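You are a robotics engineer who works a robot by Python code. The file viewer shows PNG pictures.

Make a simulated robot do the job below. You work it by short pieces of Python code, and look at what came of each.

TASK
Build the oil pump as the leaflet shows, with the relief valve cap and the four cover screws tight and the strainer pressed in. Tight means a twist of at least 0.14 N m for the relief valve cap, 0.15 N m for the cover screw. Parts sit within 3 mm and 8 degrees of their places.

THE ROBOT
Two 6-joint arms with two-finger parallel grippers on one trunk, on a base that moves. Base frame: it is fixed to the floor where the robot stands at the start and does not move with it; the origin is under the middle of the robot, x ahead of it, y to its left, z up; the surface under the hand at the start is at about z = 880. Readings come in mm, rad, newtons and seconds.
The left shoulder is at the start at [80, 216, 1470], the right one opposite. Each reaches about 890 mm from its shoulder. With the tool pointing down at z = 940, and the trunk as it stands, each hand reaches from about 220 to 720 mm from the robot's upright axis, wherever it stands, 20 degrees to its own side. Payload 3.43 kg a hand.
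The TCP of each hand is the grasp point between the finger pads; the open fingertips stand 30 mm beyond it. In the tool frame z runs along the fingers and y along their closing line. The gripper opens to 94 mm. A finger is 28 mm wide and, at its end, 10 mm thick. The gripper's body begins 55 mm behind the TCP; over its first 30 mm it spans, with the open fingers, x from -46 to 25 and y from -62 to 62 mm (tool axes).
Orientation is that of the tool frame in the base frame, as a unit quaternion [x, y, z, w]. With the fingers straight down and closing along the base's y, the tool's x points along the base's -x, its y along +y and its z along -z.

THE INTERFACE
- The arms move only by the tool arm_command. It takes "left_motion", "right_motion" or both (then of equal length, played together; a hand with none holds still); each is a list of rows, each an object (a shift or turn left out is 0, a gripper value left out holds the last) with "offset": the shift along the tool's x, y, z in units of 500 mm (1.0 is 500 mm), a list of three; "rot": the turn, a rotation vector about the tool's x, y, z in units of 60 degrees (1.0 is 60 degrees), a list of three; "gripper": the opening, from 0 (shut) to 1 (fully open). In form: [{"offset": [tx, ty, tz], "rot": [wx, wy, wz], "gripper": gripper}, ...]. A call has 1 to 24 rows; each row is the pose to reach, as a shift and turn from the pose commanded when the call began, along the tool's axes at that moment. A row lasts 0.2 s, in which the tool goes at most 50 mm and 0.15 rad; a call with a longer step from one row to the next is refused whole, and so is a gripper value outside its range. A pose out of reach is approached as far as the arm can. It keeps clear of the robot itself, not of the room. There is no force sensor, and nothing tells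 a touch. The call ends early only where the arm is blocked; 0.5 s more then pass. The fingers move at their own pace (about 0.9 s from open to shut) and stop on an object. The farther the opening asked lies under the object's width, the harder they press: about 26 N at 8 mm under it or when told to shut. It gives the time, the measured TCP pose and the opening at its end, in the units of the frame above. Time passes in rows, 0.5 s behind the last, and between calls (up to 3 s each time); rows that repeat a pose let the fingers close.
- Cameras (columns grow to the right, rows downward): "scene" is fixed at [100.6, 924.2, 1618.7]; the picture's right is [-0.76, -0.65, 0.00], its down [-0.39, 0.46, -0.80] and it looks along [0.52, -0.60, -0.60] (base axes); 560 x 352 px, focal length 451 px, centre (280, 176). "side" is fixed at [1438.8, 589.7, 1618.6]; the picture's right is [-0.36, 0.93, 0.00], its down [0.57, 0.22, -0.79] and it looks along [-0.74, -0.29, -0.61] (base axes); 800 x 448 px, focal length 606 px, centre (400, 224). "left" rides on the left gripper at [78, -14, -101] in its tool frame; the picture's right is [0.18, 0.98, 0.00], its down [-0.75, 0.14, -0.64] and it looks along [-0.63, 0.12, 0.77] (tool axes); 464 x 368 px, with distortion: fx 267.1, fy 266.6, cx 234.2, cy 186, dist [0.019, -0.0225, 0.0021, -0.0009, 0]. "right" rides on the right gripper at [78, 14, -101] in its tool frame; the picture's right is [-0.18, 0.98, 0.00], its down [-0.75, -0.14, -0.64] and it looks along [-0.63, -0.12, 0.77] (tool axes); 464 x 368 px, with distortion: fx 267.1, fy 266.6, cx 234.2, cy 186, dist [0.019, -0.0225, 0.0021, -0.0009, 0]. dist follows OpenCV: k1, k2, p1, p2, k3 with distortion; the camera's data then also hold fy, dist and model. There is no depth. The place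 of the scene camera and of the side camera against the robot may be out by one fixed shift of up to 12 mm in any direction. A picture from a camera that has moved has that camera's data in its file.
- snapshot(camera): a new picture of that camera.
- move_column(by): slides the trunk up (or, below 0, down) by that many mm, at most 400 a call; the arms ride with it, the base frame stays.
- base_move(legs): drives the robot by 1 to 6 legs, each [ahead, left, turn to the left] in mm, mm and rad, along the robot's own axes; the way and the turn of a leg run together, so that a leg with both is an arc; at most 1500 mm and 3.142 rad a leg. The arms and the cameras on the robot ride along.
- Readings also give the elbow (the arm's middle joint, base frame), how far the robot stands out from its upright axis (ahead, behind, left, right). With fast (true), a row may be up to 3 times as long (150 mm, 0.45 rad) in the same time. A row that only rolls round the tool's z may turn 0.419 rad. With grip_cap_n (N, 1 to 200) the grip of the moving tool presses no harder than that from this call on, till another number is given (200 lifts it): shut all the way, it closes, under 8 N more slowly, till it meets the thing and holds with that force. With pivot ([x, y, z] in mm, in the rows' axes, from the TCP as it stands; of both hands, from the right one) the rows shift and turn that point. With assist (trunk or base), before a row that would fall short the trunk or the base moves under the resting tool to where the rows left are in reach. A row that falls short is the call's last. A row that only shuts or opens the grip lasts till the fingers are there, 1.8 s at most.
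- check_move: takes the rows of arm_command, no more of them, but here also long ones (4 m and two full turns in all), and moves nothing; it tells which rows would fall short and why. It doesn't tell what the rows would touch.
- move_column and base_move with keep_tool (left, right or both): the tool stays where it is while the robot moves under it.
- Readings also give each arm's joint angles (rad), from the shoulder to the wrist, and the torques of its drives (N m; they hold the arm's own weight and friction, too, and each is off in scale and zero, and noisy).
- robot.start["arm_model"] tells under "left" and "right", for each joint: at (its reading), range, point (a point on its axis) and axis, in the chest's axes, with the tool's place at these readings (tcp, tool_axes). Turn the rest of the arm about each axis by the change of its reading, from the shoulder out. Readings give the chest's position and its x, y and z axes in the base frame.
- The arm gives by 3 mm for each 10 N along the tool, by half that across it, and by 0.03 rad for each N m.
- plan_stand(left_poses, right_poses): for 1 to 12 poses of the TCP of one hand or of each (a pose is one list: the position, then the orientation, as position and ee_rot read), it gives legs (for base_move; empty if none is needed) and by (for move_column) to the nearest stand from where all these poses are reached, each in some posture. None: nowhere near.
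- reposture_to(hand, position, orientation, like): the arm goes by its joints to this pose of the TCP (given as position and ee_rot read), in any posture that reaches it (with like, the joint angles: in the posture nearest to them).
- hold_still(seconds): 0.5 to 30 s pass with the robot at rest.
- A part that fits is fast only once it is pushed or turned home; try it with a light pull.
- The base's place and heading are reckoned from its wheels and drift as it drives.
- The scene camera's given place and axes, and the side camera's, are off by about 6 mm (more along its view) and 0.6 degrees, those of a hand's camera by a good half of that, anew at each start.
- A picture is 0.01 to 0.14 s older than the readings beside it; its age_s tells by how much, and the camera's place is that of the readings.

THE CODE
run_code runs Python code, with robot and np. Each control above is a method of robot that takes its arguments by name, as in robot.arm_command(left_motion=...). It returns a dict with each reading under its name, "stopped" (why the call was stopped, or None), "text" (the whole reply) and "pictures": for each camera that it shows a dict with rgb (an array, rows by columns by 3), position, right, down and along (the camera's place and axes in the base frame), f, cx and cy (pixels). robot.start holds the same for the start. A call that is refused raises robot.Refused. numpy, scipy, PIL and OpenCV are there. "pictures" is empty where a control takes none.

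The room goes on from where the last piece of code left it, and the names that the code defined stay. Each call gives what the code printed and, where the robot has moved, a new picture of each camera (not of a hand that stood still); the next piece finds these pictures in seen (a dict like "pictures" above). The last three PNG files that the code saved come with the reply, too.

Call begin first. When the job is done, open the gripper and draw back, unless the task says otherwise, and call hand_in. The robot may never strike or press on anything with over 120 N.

Request:
begin()

```text
The code runs in /workdir/runs/start0.
time_s: 0.0
left_position: [385.0, 373.7, 999.7]
left_ee_rot: [0.001, 1.0, 0.001, 0.0]
left_width: 94.0
left_joint angles: [0.476, 0.007, 0.0, 1.99, -0.002, -1.997, -0.478]
left_joint torques: [-0.8, 7.96, -0.06, 5.93, 0.01, -0.13, 0.05]
left_elbow: [115.6, 234.6, 1107.7]
right_position: [494.5, -30.2, 999.2]
right_ee_rot: [0.0, 1.0, 0.0, 0.0]
right_width: 93.9
right_joint angles: [-0.421, 0.298, 0.0, 1.611, 0.0, -1.911, 0.421]
right_joint torques: [-1.07, 13.29, -0.09, 5.59, 0.1, -0.09, -0.17]
right_elbow: [209.9, -156.4, 1135.5]
trunk travel left (down, up): [-801.0, 39.0]
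robot x, y, heading: [2.4, 1.6, -0.002]
stands out: [545.0, 332.0, 436.0, 308.0]
chest position: [0.5, -0.0, 1468.6]
chest axes: [[1.0, 0.0, -0.0002], [0.0, 1.0, -0.0001], [0.0002, 0.0001, 1.0]]
at 0 s; pictures: scene, right, left, side
```

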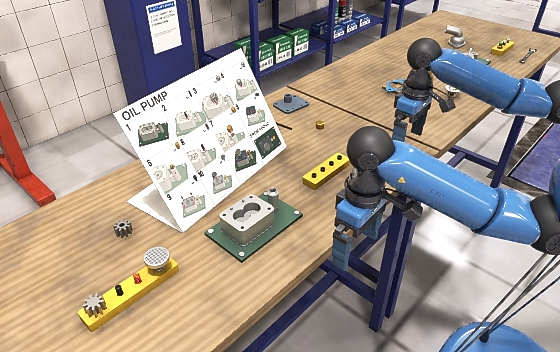

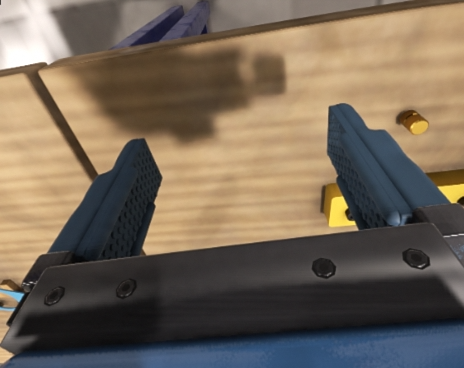

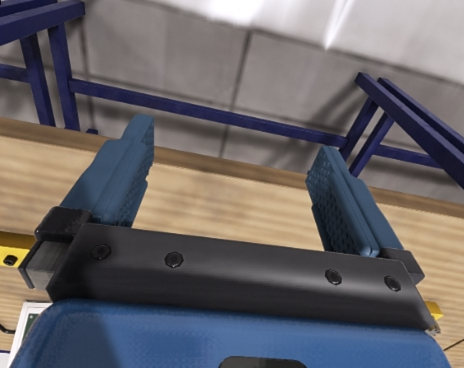

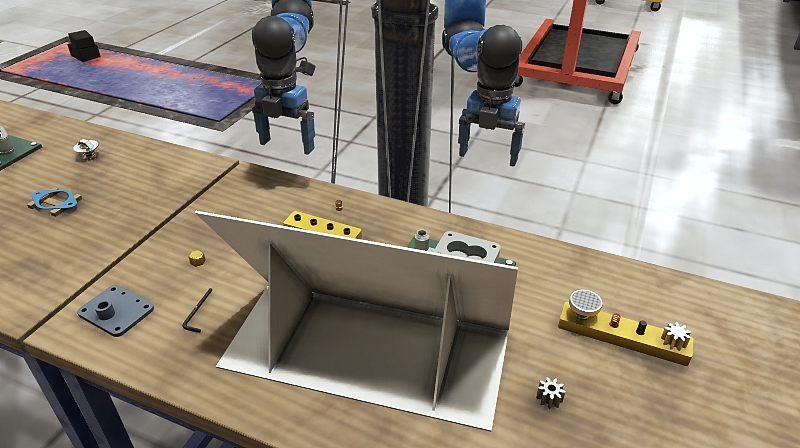

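```python
from PIL import Image
import json
print(robot.start.keys())
print(robot.start['text'] if 'text' in robot.start else '')
for k,v in robot.start['pictures'].items():
    print(k,{a:b for a,b in v.items() if a!='rgb'})
print(robot.start['arm_model'])
P=robot.start['pictures']
im=Image.fromarray(P['scene']['rgb']); im.crop((100,30,340,270)).resize((1200,1200),Image.LANCZOS).save('a.png')
Image.fromarray(P['side']['rgb']).resize((1600,896),Image.LANCZOS).save('b.png')
print([m for m in dir(robot) if not m.startswith('_')])
```

```text
dict_keys(['stopped', 'text', 'time_s', 'left_position', 'left_ee_rot', 'left_width', 'left_joint angles', 'left_joint torques', 'left_elbow', 'right_position', 'right_ee_rot', 'right_width', 'right_joint angles', 'right_joint torques', 'right_elbow', 'trunk travel left (down, up)', 'robot x, y, heading', 'stands out', 'chest position', 'chest axes', 'pictures', 'arm_model'])
time_s: 0.0
left_position: [385.0, 373.7, 999.7]
left_ee_rot: [0.001, 1.0, 0.001, 0.0]
left_width: 94.0
left_joint angles: [0.476, 0.007, 0.0, 1.99, -0.002, -1.997, -0.478]
left_joint torques: [-0.8, 7.96, -0.06, 5.93, 0.01, -0.13, 0.05]
left_elbow: [115.6, 234.6, 1107.7]
right_position: [494.5, -30.2, 999.2]
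right_ee_rot: [0.0, 1.0, 0.0, 0.0]
right_width: 93.9
right_joint angles: [-0.421, 0.298, 0.0, 1.611, 0.0, -1.911, 0.421]
right_joint torques: [-1.07, 13.29, -0.09, 5.59, 0.1, -0.09, -0.17]
right_elbow: [209.9, -156.4, 1135.5]
trunk travel left (down, up): [-801.0, 39.0]
robot x, y, heading: [2.4, 1.6, -0.002]
stands out: [545.0, 332.0, 436.0, 308.0]
chest position: [0.5, -0.0, 1468.6]
chest axes: [[1.0, 0.0, -0.0002], [0.0, 1.0, -0.0001], [0.0002, 0.0001, 1.0]]
scene {'position': array([ 100.6,  924.2, 1618.7]), 'right': array([-0.7571, -0.6532,  0.    ]), 'down': array([-0.3945,  0.4572, -0.7971]), 'along': array([ 0.5207, -0.6035, -0.6038]), 'f': 450.9, 'cx': 280.0, 'cy': 176.0, 'age_s': 0.07}
right {'position': array([ 416.7,  -15.7, 1099.5]), 'right': array([ 1.844e-01,  9.828e-01, -7.000e-04]), 'down': array([ 0.7525, -0.1408,  0.6434]), 'along': array([ 0.6322, -0.1191, -0.7656]), 'f': 267.1, 'cx': 234.2, 'cy': 186.0, 'fy': 266.6, 'dist': array([ 0.019 , -0.0225,  0.0021, -0.0009,  0.    ]), 'model': 'radial', 'age_s': 0.019}
left {'position': array([ 309.1,  359.1, 1100.3]), 'right': array([-1.824e-01,  9.832e-01,  7.000e-04]), 'down': array([0.7531, 0.1392, 0.6431]), 'along': array([ 0.6322,  0.1177, -0.7658]), 'f': 267.1, 'cx': 234.2, 'cy': 186.0, 'fy': 266.6, 'dist': array([ 0.019 , -0.0225,  0.0021, -0.0009,  0.    ]), 'model': 'radial', 'age_s': 0.037}
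side {'position': array([1438.8,  589.7, 1618.6]), 'right': array([-0.3606,  0.9327,  0.    ]), 'down': array([ 0.5676,  0.2194, -0.7936]), 'along': array([-0.7402, -0.2862, -0.6085]), 'f': 605.6, 'cx': 400.0, 'cy': 224.0, 'age_s': 0.085}
{'left': {'at': [0.47682, 0.00733, 0.0, 1.9902, -0.00122, -1.99631, -0.47892], 'range': [[-1.8675, 1.8675], [-1.15192, 2.16421], [0.0, 0.0], [0.03491, 2.56563], [-2.86234, 2.86234], [-2.00713, 2.00713], [-3.00197, 3.00197]], 'point': [[79.7, 215.5, 102.1], [79.7, 215.5, 0.2], [80.4, 215.9, -108.5], [115.0, 233.8, -361.9], [210.8, 283.2, -353.5], [385.5, 373.5, -264.1], [385.5, 373.6, -334.1]], 'axis': [[-0.0002, -0.0001, 1.0], [0.4589, -0.8885, 0.0], [0.0, 0.0, 0.0], [0.4589, -0.8885, 0.0], [-0.8087, -0.4177, -0.4142], [0.4594, -0.8882, -0.001], [-0.0009, -0.0016, 1.0]], 'slides': [False, False, False, False, False, False, False], 'tcp': [385.6, 373.8, -469.1], 'tool_axes': [[-1.0, 0.0016, -0.0009], [0.0016, 1.0, 0.0016], [0.0009, 0.0016, -1.0]]}, 'right': {'at': [-0.41975, 0.29863, 0.0, 1.61181, 0.0, -1.91026, 0.41975], 'range': [[-1.8675, 1.8675], [-1.15192, 2.16421], [0.0, 0.0], [0.03491, 2.56563], [-2.86234, 2.86234], [-2.00713, 2.00713], [-3.00197, 3.00197]], 'point': [[79.7, -215.7, 102.1], [79.7, -215.7, 0.2], [108.9, -202.7, -103.7], [209.4, -157.8, -335.3], [308.2, -113.8, -336.3], [494.1, -30.8, -264.3], [494.1, -30.8, -334.3]], 'axis': [[0.0002, 0.0001, -1.0], [0.4076, -0.9132, 0.0], [0.0, 0.0, 0.0], [0.4076, -0.9132, 0.0], [0.861, 0.3843, 0.3333], [0.4076, -0.9132, 0.0001], [0.0002, 0.0, -1.0]], 'slides': [False, False, False, False, False, False, False], 'tcp': [494.2, -30.8, -469.3], 'tool_axes': [[-1.0, 0.0, -0.0002], [0.0, 1.0, 0.0], [0.0002, 0.0, -1.0]]}}
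['Refused', 'start']
at 0 s; pictures: a.png, b.png
```

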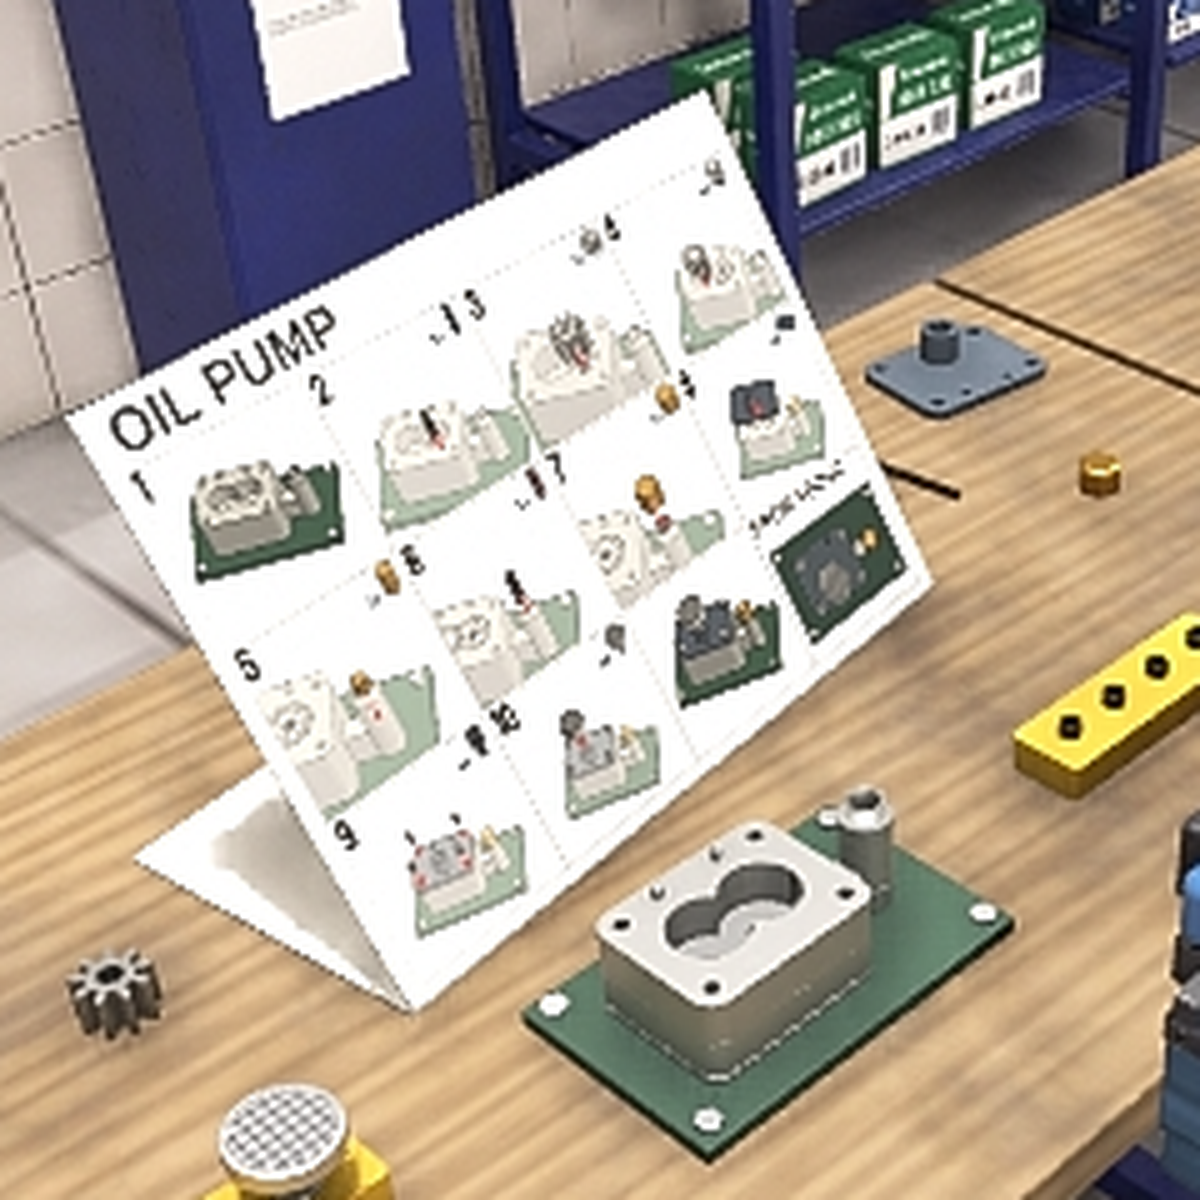

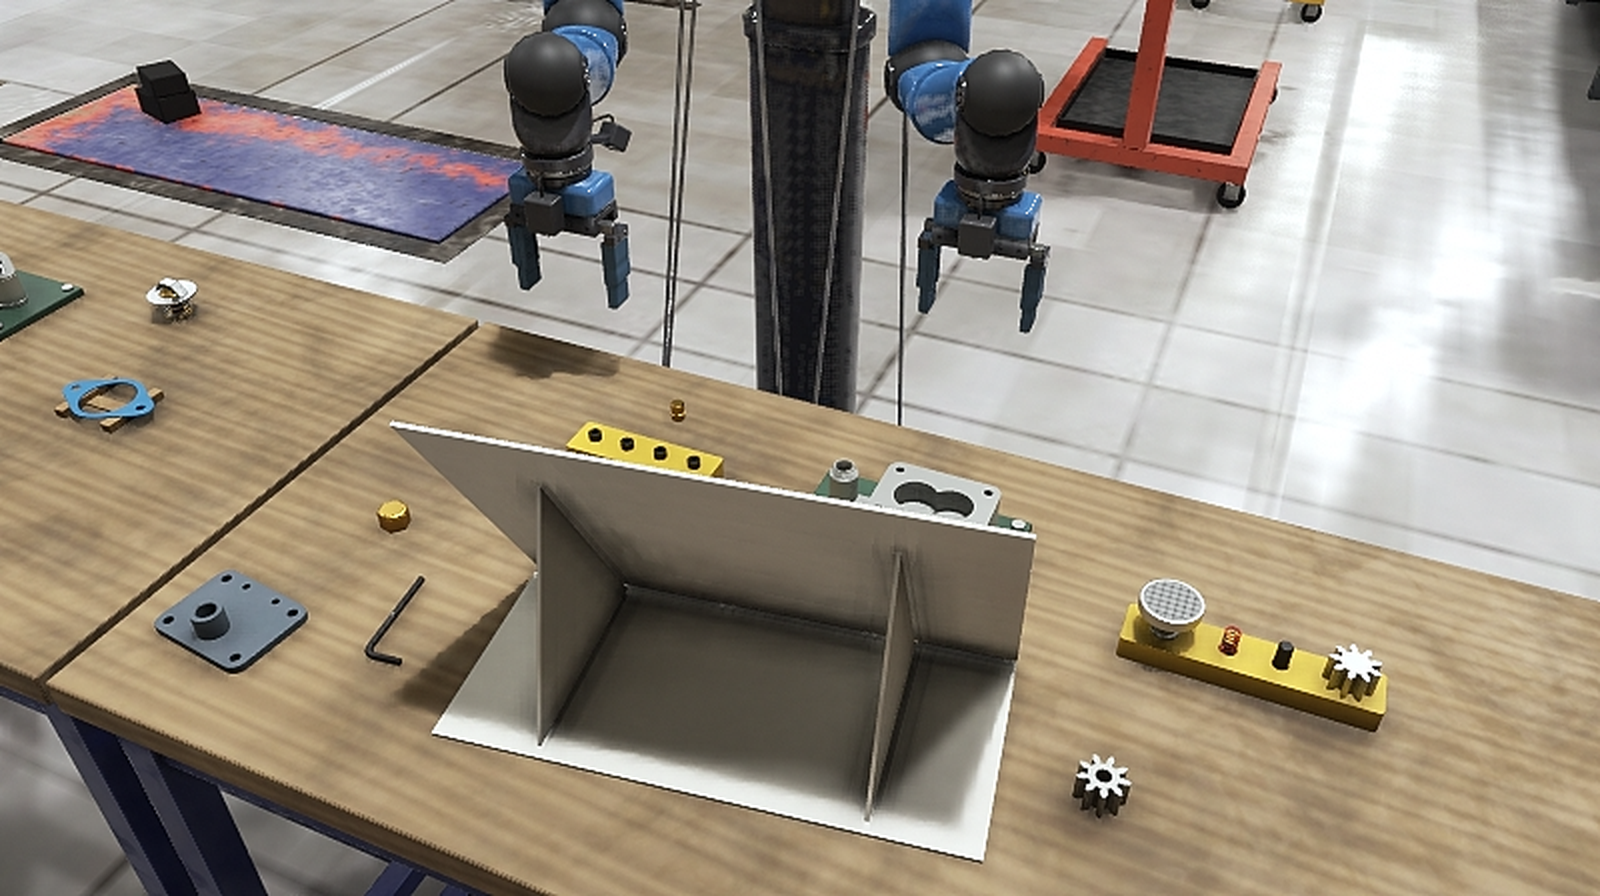

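```python
import cv2, time
from scipy.spatial.transform import Rotation as R, Slerp
np.set_printoptions(precision=2,suppress=True,linewidth=150)
def Kd(c):
    K=np.array([[c['f'],0,c['cx']],[0,c.get('fy',c['f']),c['cy']],[0,0,1.]]); d=np.array(c.get('dist',np.zeros(5)),float); return K,d
def ray(c,u,v):
    K,d=Kd(c); x,y=cv2.undistortPoints(np.array([[[u,v]]],float),K,d)[0,0]
    r=x*np.array(c['right'])+y*np.array(c['down'])+np.array(c['along']); return r/np.linalg.norm(r)
def onz(c,u,v,z):
    r=ray(c,u,v); p=np.array(c['position']); return p+r*(z-p[2])/r[2]
def proj(c,X):
    X=np.atleast_2d(np.array(X,float)); K,d=Kd(c)
    M=np.array([c['right'],c['down'],c['along']]); Y=(X-np.array(c['position']))@M.T
    uv,_=cv2.projectPoints(Y.reshape(-1,1,3),np.zeros(3),np.zeros(3),K,d); return uv.reshape(-1,2).squeeze()
def tri(obs):
    A=np.zeros((3,3));b=np.zeros(3)
    for c,u,v in obs:
        r=ray(c,u,v);M=np.eye(3)-np.outer(r,r);A+=M;b+=M@np.array(c['position'])
    X=np.linalg.solve(A,b); return X,[np.round(proj(c,X)-[u,v],1) for c,u,v in obs]
S0=P['scene'];D0=P['side']
pts={'cover boss':((288,96),(103,305)),'cap':((320,124),(197,256)),'gear loose':((123,225),(551,388)),'gear shaft':((93,303),(677,331)),
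'strainer':((157,257),(585,302)),'tower':((273,190),(422,233)),'spring':((137,275),(616,316)),'pin':((119,287),(642,323)),
'leaf TL':((114,114),(517,268)),'leaf TR':((241,48),(195,212)),'screw near':((314,175),(347,231))}
for k,(a,b) in pts.items(): print(k,*tri([(S0,*a),(D0,*b)]))
print('leaf BL',onz(S0,183,231,880),'BR',onz(S0,286,146,880))
print('plunger',onz(D0,339,208,880),onz(P['right'],409,119,880))
print('key',onz(D0,211,289,883),onz(D0,184,326,883),onz(D0,200,331,883))
print('table edge',onz(D0,240,162,880),onz(D0,799,299,880),onz(D0,24,340,880))
```

```text
cover boss [ 962.3  -110.62  925.24] [array([-0.9,  1.3]), array([-2. , -2.7])]
cap [790.61 -58.68 908.01] [array([-1. ,  1.4]), array([-1.7, -2.3])]
gear loose [858.44 592.74 913.08] [array([-0.8,  0.4]), array([-1.3, -0.8])]
gear shaft [700.58 754.61 931.73] [array([ 0.3, -0.2]), array([0.3, 0.1])]
strainer [696.55 614.12 940.52] [array([-0.6,  0.4]), array([-0.8, -0.5])]
tower [644.88 321.74 959.97] [array([-1. ,  1.1]), array([-1.3, -1.5])]
spring [697.87 663.69 928.95] [array([-0.7,  0.4]), array([-1. , -0.6])]
pin [699.02 703.04 928.96] [array([-0.5,  0.3]), array([-0.7, -0.4])]
leaf TL [ 902.2   525.65 1154.31] [array([-0.5,  0.4]), array([-1. , -0.8])]
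leaf TR [ 944.33  110.75 1158.37] [array([-1.1,  1.9]), array([-2.6, -3.9])]
screw near [639.15 170.75 918.82] [array([-1.1,  1.4]), array([-1.5, -1.9])]
leaf BL [770.2  495.11 880.  ] BR [820.67  62.32 880.  ]
plunger [535.09 104.52 880.  ] [549.89 116.48 880.  ]
key [837.81   2.5  883.  ] [927.38  12.93 883.  ] [927.1   43.97 883.  ]
table edge [ 453.95 -187.88  880.  ] [490.46 961.18 880.  ] [1042.95 -209.84  880.  ]
at 0 s; pictures: none, as the robot has not moved
```

```python
last=dict(robot.start)
def upd(r):
    global last
    for k,v in r.items():
        if k!='pictures': last[k]=v
    return r
def pose(h): return np.array(last[h+'_position'],float), R.from_quat(last[h+'_ee_rot'])
RD=R.from_quat([0,1,0,0])
def ori(yaw=0,pitch=0,roll=0):
    # yaw about base z (deg); pitch>0 tilts fingers toward +x (before yaw)
    return R.from_euler('z',yaw,degrees=True)*R.from_euler('y',-pitch,degrees=True)*R.from_euler('x',roll,degrees=True)*RD
def mkrow(p0,r0,p,r,g=None):
    d={'offset':(r0.inv().apply(p-p0)/500).tolist(),'rot':((r0.inv()*r).as_rotvec()/(np.pi/3)).tolist()}
    if g is not None: d['gripper']=float(g)
    return d
def chk(h,p,r):
    p0,r0=pose(h)
    return robot.check_move(**{h+'_motion':[mkrow(p0,r0,np.array(p,float),r)]})['text']
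print(chk('left',[600,400,1130],ori(0,50)))
print(chk('left',[660,400,1080],ori(0,45)))
print(chk('left',[660,200,1080],ori(0,45)))
print(robot.check_move(left_motion=[{'offset':[0,0,0]}]).keys())
```

```text
every row is in reach
every row is in reach
every row is in reach
dict_keys(['stopped', 'text', 'every row is in reach', 'pictures'])
at 0 s; pictures: scene, side
```

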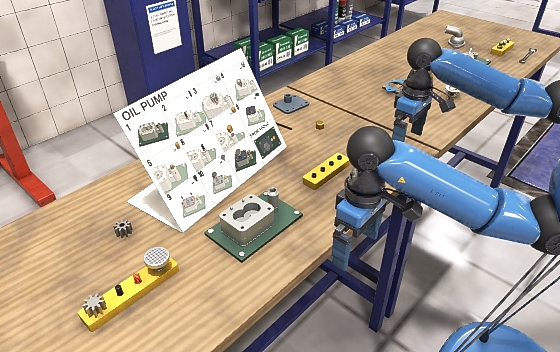

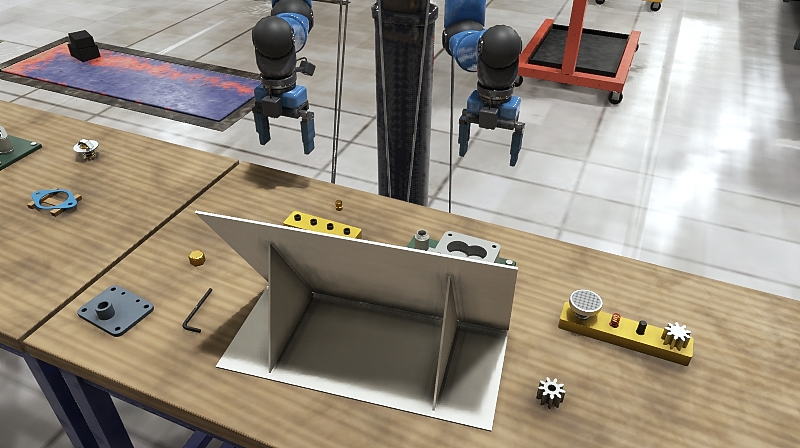

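```python
cmd={}
def path_rows(p0,r0,wps,step=40,astep=0.13):
    # wps: list of (p,r,g); returns list of absolute (p,r,g)
    out=[];pp,rr=p0,r0
    for p,r,g in wps:
        p=np.array(p,float);rv=(rr.inv()*r).as_rotvec()
        a=astep
        if np.linalg.norm(rv[:2])<1e-6 and np.linalg.norm(p-pp)<1e-6 and astep>=0.13: a=0.35
        n=max(1,int(np.ceil(max(np.linalg.norm(p-pp)/step,np.linalg.norm(rv)/a))))
        for i in range(1,n+1): out.append((pp+(p-pp)*i/n, rr*R.from_rotvec(rv*i/n), g))
        pp,rr=p,r
    return out
def run_rows(h,rows,**kw):
    r=None
    for i in range(0,len(rows),24):
        ch=rows[i:i+24]; p0,r0=cmd[h]
        r=upd(robot.arm_command(**{h+'_motion':[mkrow(p0,r0,*x) for x in ch]},**kw))
        if r['stopped']:
            print('STOPPED',r['stopped']); cmd[h]=pose(h); return r
        cmd[h]=(ch[-1][0].copy(),ch[-1][1])
    return r
def err(h):
    p,r=pose(h);pc,rc=cmd[h]
    return p-pc,np.degrees((r*rc.inv()).as_rotvec())
def rep(h):
    e,a=err(h);print(h,'at',pose(h)[0],'err',e,'aerr',a,'w',last[h+'_width'],'q',last[h+'_joint angles'],'t',last['time_s'])
def go(h,p=None,r=None,g=None,step=40,astep=0.13,v=True,**kw):
    p0,r0=cmd[h]
    if p is None:p=p0
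    if r is None:r=r0
    res=run_rows(h,path_rows(p0,r0,[(p,r,g)],step,astep),**kw)
    if v: rep(h)
    return res
def snap(cam): 
    r=robot.snapshot(camera=cam); return r['pictures'][cam]
def save(c,name,box=None,s=3,rot=False):
    im=Image.fromarray(c['rgb'] if isinstance(c,dict) else c)
    if box: im=im.crop(box)
    im=im.resize((int(im.width*s),int(im.height*s)),Image.BICUBIC)
    if rot: im=im.rotate(180)
    im.save(name)
for h in ('left','right'): cmd[h]=pose(h)
go('left',[450,374,1150],ori(0,25))
r=go('left',[690,330,1130],ori(5,42))
print(r['text']);print(r['pictures'].keys())
c=snap('left');save(c,'a.png',s=3,rot=True)
```

```text
left at [ 408.7  374.8 1048. ] err [ -41.3    0.8 -102. ] aerr [ 0.11 16.28  0.02] w 94.0 q [0.49, 0.038, 0.0, 2.11, 0.077, -2.009, -0.454] t 0.9
STOPPED stopped in row 7 (left hand): the arm was blocked; the commanded pose is now the measured one
left at [610.9 334.9 969.4] err [0. 0. 0.] aerr [0. 0. 0.] w 94.0 q [0.229, 0.302, 0.0, 1.457, 0.026, -1.347, -0.154] t 2.9
time_s: 2.9
left_position: [610.9, 334.9, 969.4]
left_ee_rot: [-0.038, 0.978, 0.025, 0.202]
left_width: 94.0
left_joint angles: [0.229, 0.302, 0.0, 1.457, 0.026, -1.347, -0.154]
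left_joint torques: [-0.39, 13.07, -0.15, 6.63, 0.17, 0.58, 0.0]
left_elbow: [216.1, 250.5, 1134.8]
right_position: [494.5, -30.1, 998.9]
right_ee_rot: [0.0, 1.0, 0.0, 0.0]
right_width: 93.9
right_joint angles: [-0.421, 0.298, 0.0, 1.611, 0.0, -1.909, 0.419]
right_joint torques: [-0.7, 14.18, -0.31, 5.62, 0.11, -0.11, -0.14]
right_elbow: [209.9, -156.4, 1135.5]
left joints allow a turn about the tool's z of: [2.793, -3.142]
trunk travel left (down, up): [-801.0, 39.0]
robot x, y, heading: [2.4, 1.6, -0.002]
stands out: [640.0, 332.0, 397.0, 308.0]
chest position: [0.3, 0.2, 1468.6]
chest axes: [[1.0, 0.0, 0.0], [0.0, 1.0, -0.0002], [0.0, 0.0002, 1.0]]
stopped in row 7 (left hand): the arm was blocked; the commanded pose is now the measured one
dict_keys([])
at 3 s; pictures: scene, left, side, a.png
```

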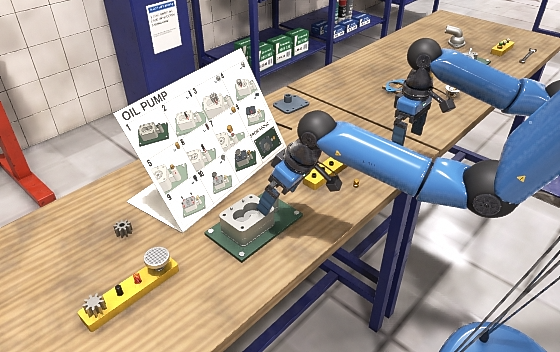

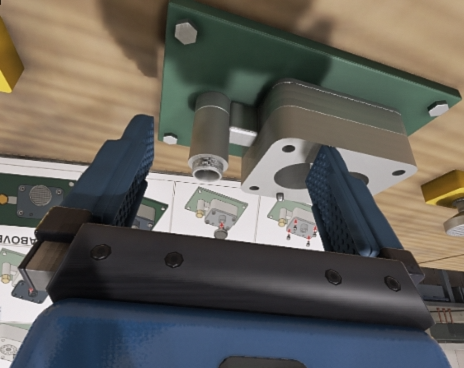

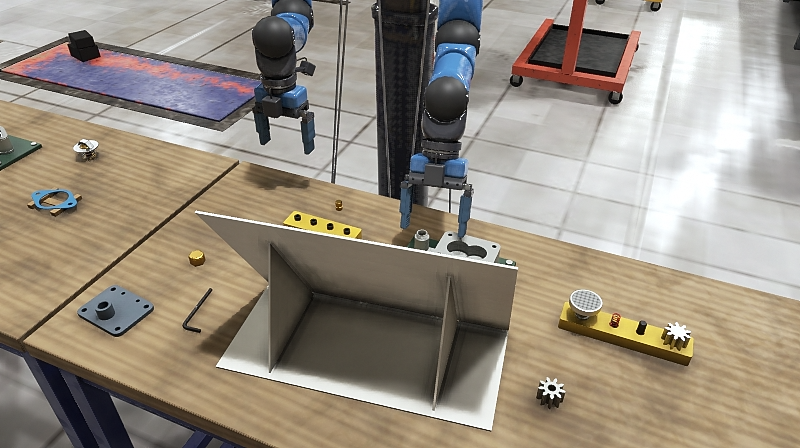

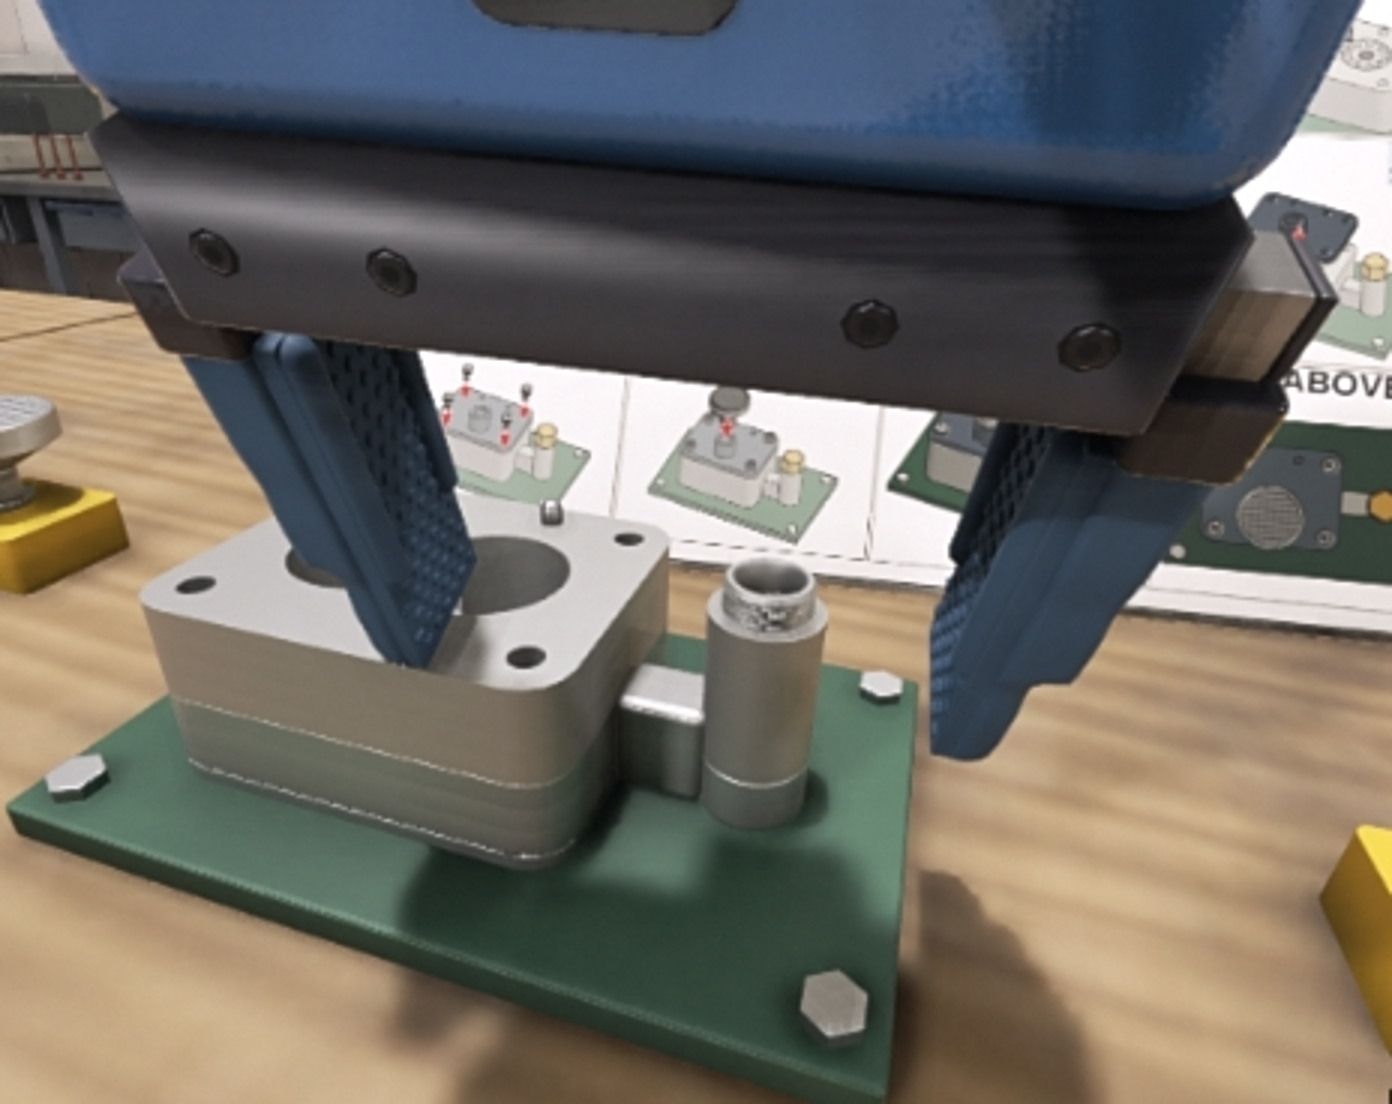

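```python
class Halt(Exception): pass
def run_rows(h,rows,tol=6,atol=3,check=True,**kw):
    r=None
    for i in range(0,len(rows),24):
        ch=rows[i:i+24]; p0,r0=cmd[h]
        m=[mkrow(p0,r0,*x) for x in ch]
        if check:
            t=robot.check_move(**{h+'_motion':m})['text']
            if 'every row is in reach' not in t: raise Halt('reach: '+t)
        r=upd(robot.arm_command(**{h+'_motion':m},**kw))
        if r['stopped']:
            cmd[h]=pose(h); rep(h); raise Halt('STOPPED '+r['stopped'])
        cmd[h]=(ch[-1][0].copy(),ch[-1][1])
        extra=[l for l in r['text'].split('\n') if 'short' in l or 'reach' in l]
        if extra:
            print(extra); rep(h); cmd[h]=pose(h); raise Halt('fell short')
        e,a=err(h)
        if np.linalg.norm(e)>tol or np.linalg.norm(a)>atol:
            rep(h); raise Halt('large error')
    return r
p,r0=cmd['left']
go('left',p+[-10,0,60],None)
r=go('left',[660,330,1110],ori(5,42))
c=snap('left');save(c,'a.png',s=3,rot=True)
```

```text
left at [ 600.9  333.1 1028.5] err [ 0.  -1.8 -0.9] aerr [ 0.16 -0.1  -0.2 ] w 94.0 q [0.234, 0.3, 0.0, 1.646, 0.028, -1.534, -0.154] t 3.8
left at [ 660.1  327.5 1109.7] err [ 0.1 -2.5 -0.3] aerr [ 0.15  0.02 -0.28] w 94.0 q [0.223, 0.347, 0.0, 1.73, 0.096, -1.349, -0.129] t 4.9
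at 5 s; pictures: scene, left, side, a.png
```

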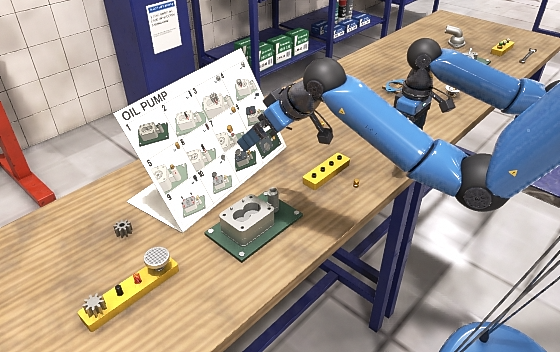

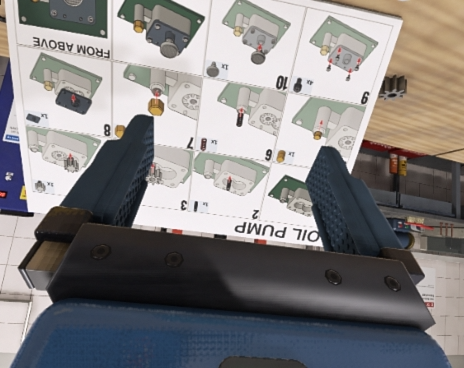

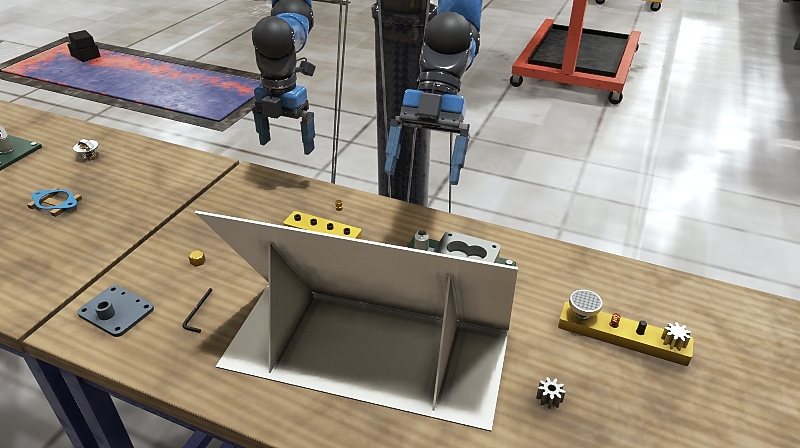

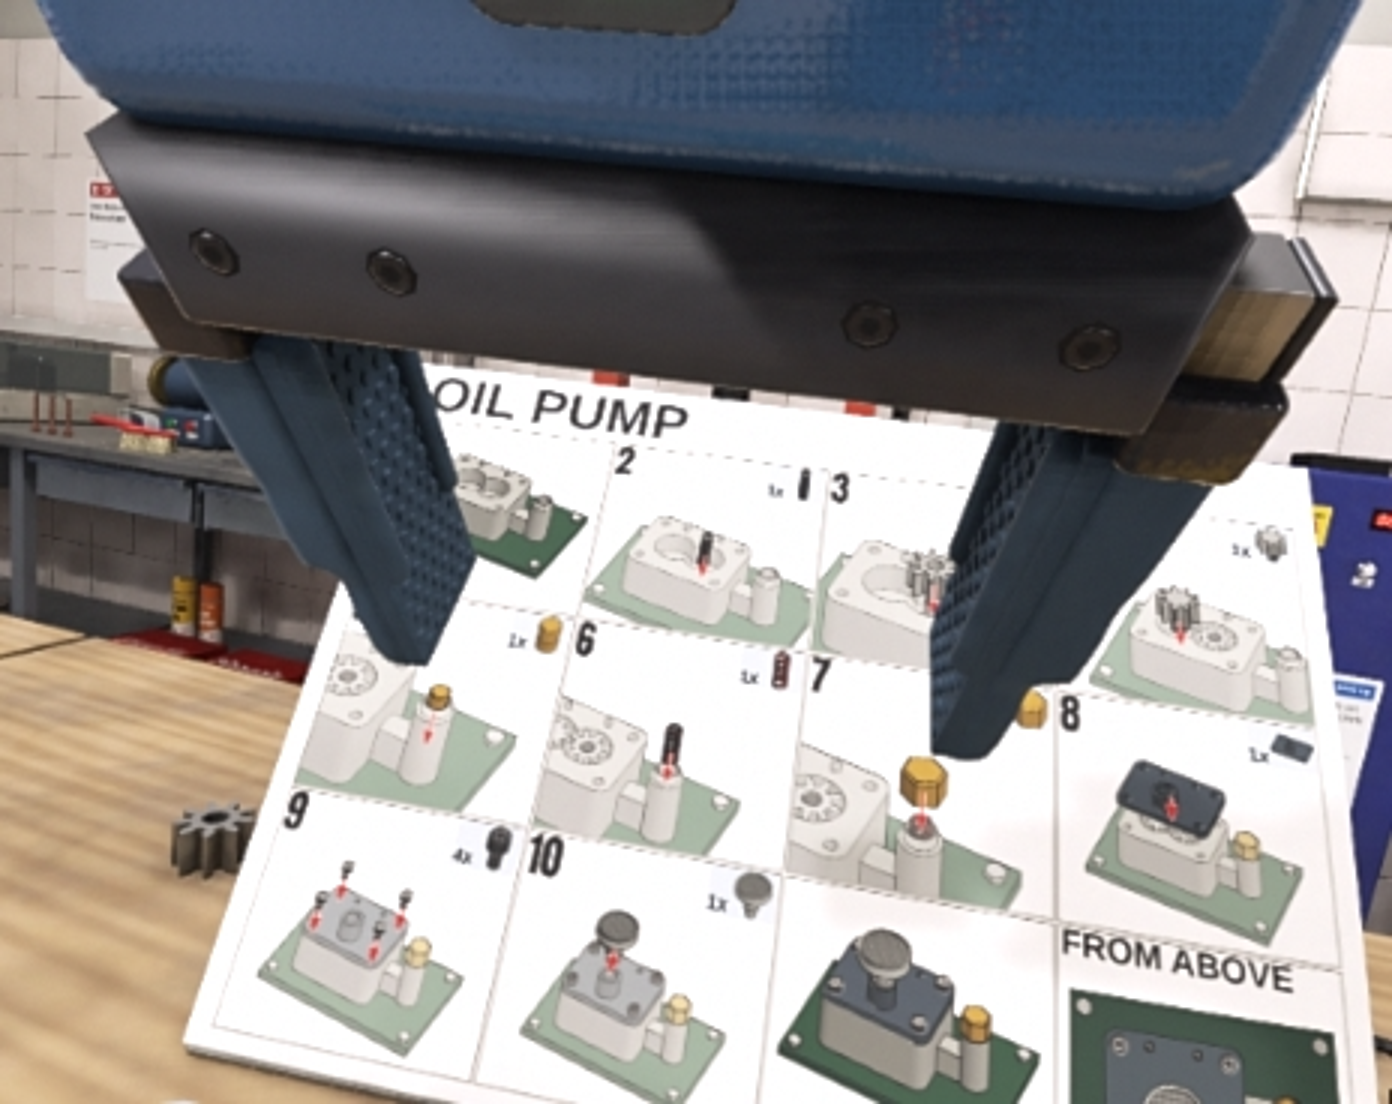

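```python
# camera-in-tool from readings
CT={}
def camtool(h,c):
    p,r=pose(h); return r.inv().apply(c['position']-p), r.inv().as_matrix()@np.array([c['right'],c['down'],c['along']]).T
CT['left']=camtool('left',c); print(CT['left'])
cr=snap('right');CT['right']=camtool('right',cr);print(CT['right'])
def lookpos(h,X,dist,r,uv=(234,90)):
    t,M=CT[h]; d=np.array([(uv[0]-234.2)/267,(uv[1]-186)/267,1]);d/=np.linalg.norm(d)
    return np.array(X)-r.apply(M@d)*dist-r.apply(t)
# leaflet plane
TL=np.array([897,523,1148.]);TR=np.array([940,110,1150.]);BL=np.array([770,495,882.])
n=np.cross(TR-TL,BL-TL);n/=np.linalg.norm(n);n*=-np.sign(n[0]);print(n)
def LP(a,b): return TL+a*(TR-TL)+b*(BL-TL)
L=[]
for a,b,pit in [(0.3,0.32,50),(0.75,0.32,50),(0.75,0.62,45),(0.25,0.62,45)]:
    rr=ori(6,pit);p=lookpos('left',LP(a,b),205,rr)
    tips=[p+rr.apply([x,y,30]) for x in(-14,14) for y in (-57,57)]
    print(p,[round(float((t-TL)@n)) for t in tips], chk('left',p,rr))
```

```text
(array([  77.66,  -13.38, -100.76]), array([[ 0.18, -0.75, -0.63],
       [ 0.98,  0.14,  0.12],
       [ 0.  , -0.64,  0.77]]))
(array([  77.8,   14.6, -100.3]), array([[-0.18, -0.75, -0.63],
       [ 0.98, -0.14, -0.12],
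       [ 0.  , -0.64,  0.77]]))
[-0.89 -0.09  0.44]
[ 804.59  384.34 1128.92] [54, 55, 61, 61] every row is in reach
[ 823.94  198.49 1129.82] [54, 55, 61, 61] every row is in reach
[ 791.76  190.71 1055.43] [51, 51, 60, 60] every row is in reach
[ 770.26  397.21 1054.43] [51, 51, 60, 60] every row is in reach
at 5 s; pictures: scene, side
```

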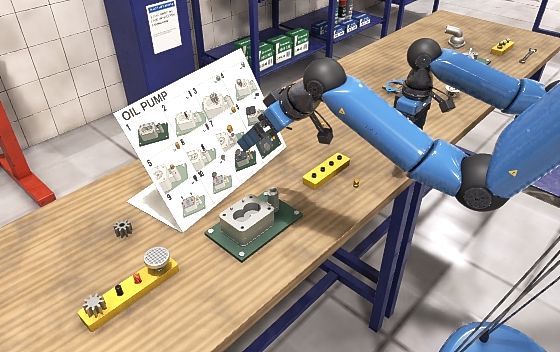

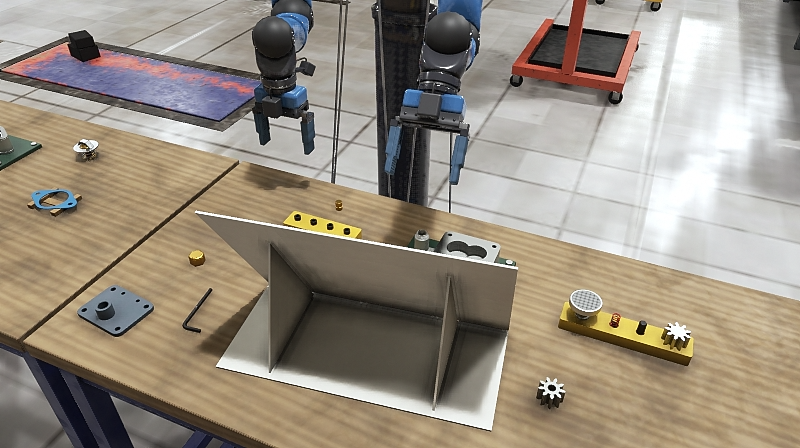

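```python
L=[]
for a,b,pit in [(0.3,0.32,50),(0.72,0.32,50),(0.72,0.8,42),(0.27,0.7,45)]:
    rr=ori(6,pit);p=lookpos('left',LP(a,b),205,rr,(234,80))
    go('left',p,rr,g=1); robot.hold_still(seconds=0.5); L.append(snap('left'))
def mont(cs,name,box=(0,0,464,240),s=3,rot=True,cols=1):
    ims=[Image.fromarray(c['rgb']).crop(box) for c in cs]
    ims=[i.resize((int(i.width*s),int(i.height*s)),Image.BICUBIC) for i in ims]
    if rot: ims=[i.rotate(180) for i in ims]
    w,hh=ims[0].size; rows=(len(ims)+cols-1)//cols
    M=Image.new('RGB',(w*cols,hh*rows))
    for k,i in enumerate(ims): M.paste(i,((k%cols)*w,(k//cols)*hh))
    M.save(name)
mont(L[:2],'a.png',box=(0,0,464,200),s=3.5);mont(L[2:],'b.png',box=(0,0,464,200),s=3.5)
```

```text
left at [ 805.2  383.5 1136.5] err [-1.58 -2.25  1.39] aerr [ 0.15  0.16 -0.36] w 94.0 q [0.262, 0.74, 0.0, 1.082, 0.152, -0.962, -0.194] t 6.1
left at [ 821.7  213.4 1137.3] err [-3.14  1.11  1.35] aerr [-0.24 -0.37 -0.3 ] w 94.0 q [-0.031, 0.728, 0.0, 1.1, -0.12, -0.956, 0.157] t 8.1
left at [ 774.3  198.7 1016.4] err [-0.1  -1.26  0.11] aerr [ 0.16 -0.23 -0.3 ] w 94.0 q [-0.056, 0.614, 0.0, 0.991, -0.138, -0.88, 0.204] t 9.9
left at [ 764.6  385.3 1042.7] err [ 0.92 -2.88  3.54] aerr [-0.16 -0.34 -0.49] w 94.0 q [0.283, 0.623, 0.0, 1.031, 0.176, -0.881, -0.243] t 11.9
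at 12 s; pictures: scene, left, side, a.png, b.png
```

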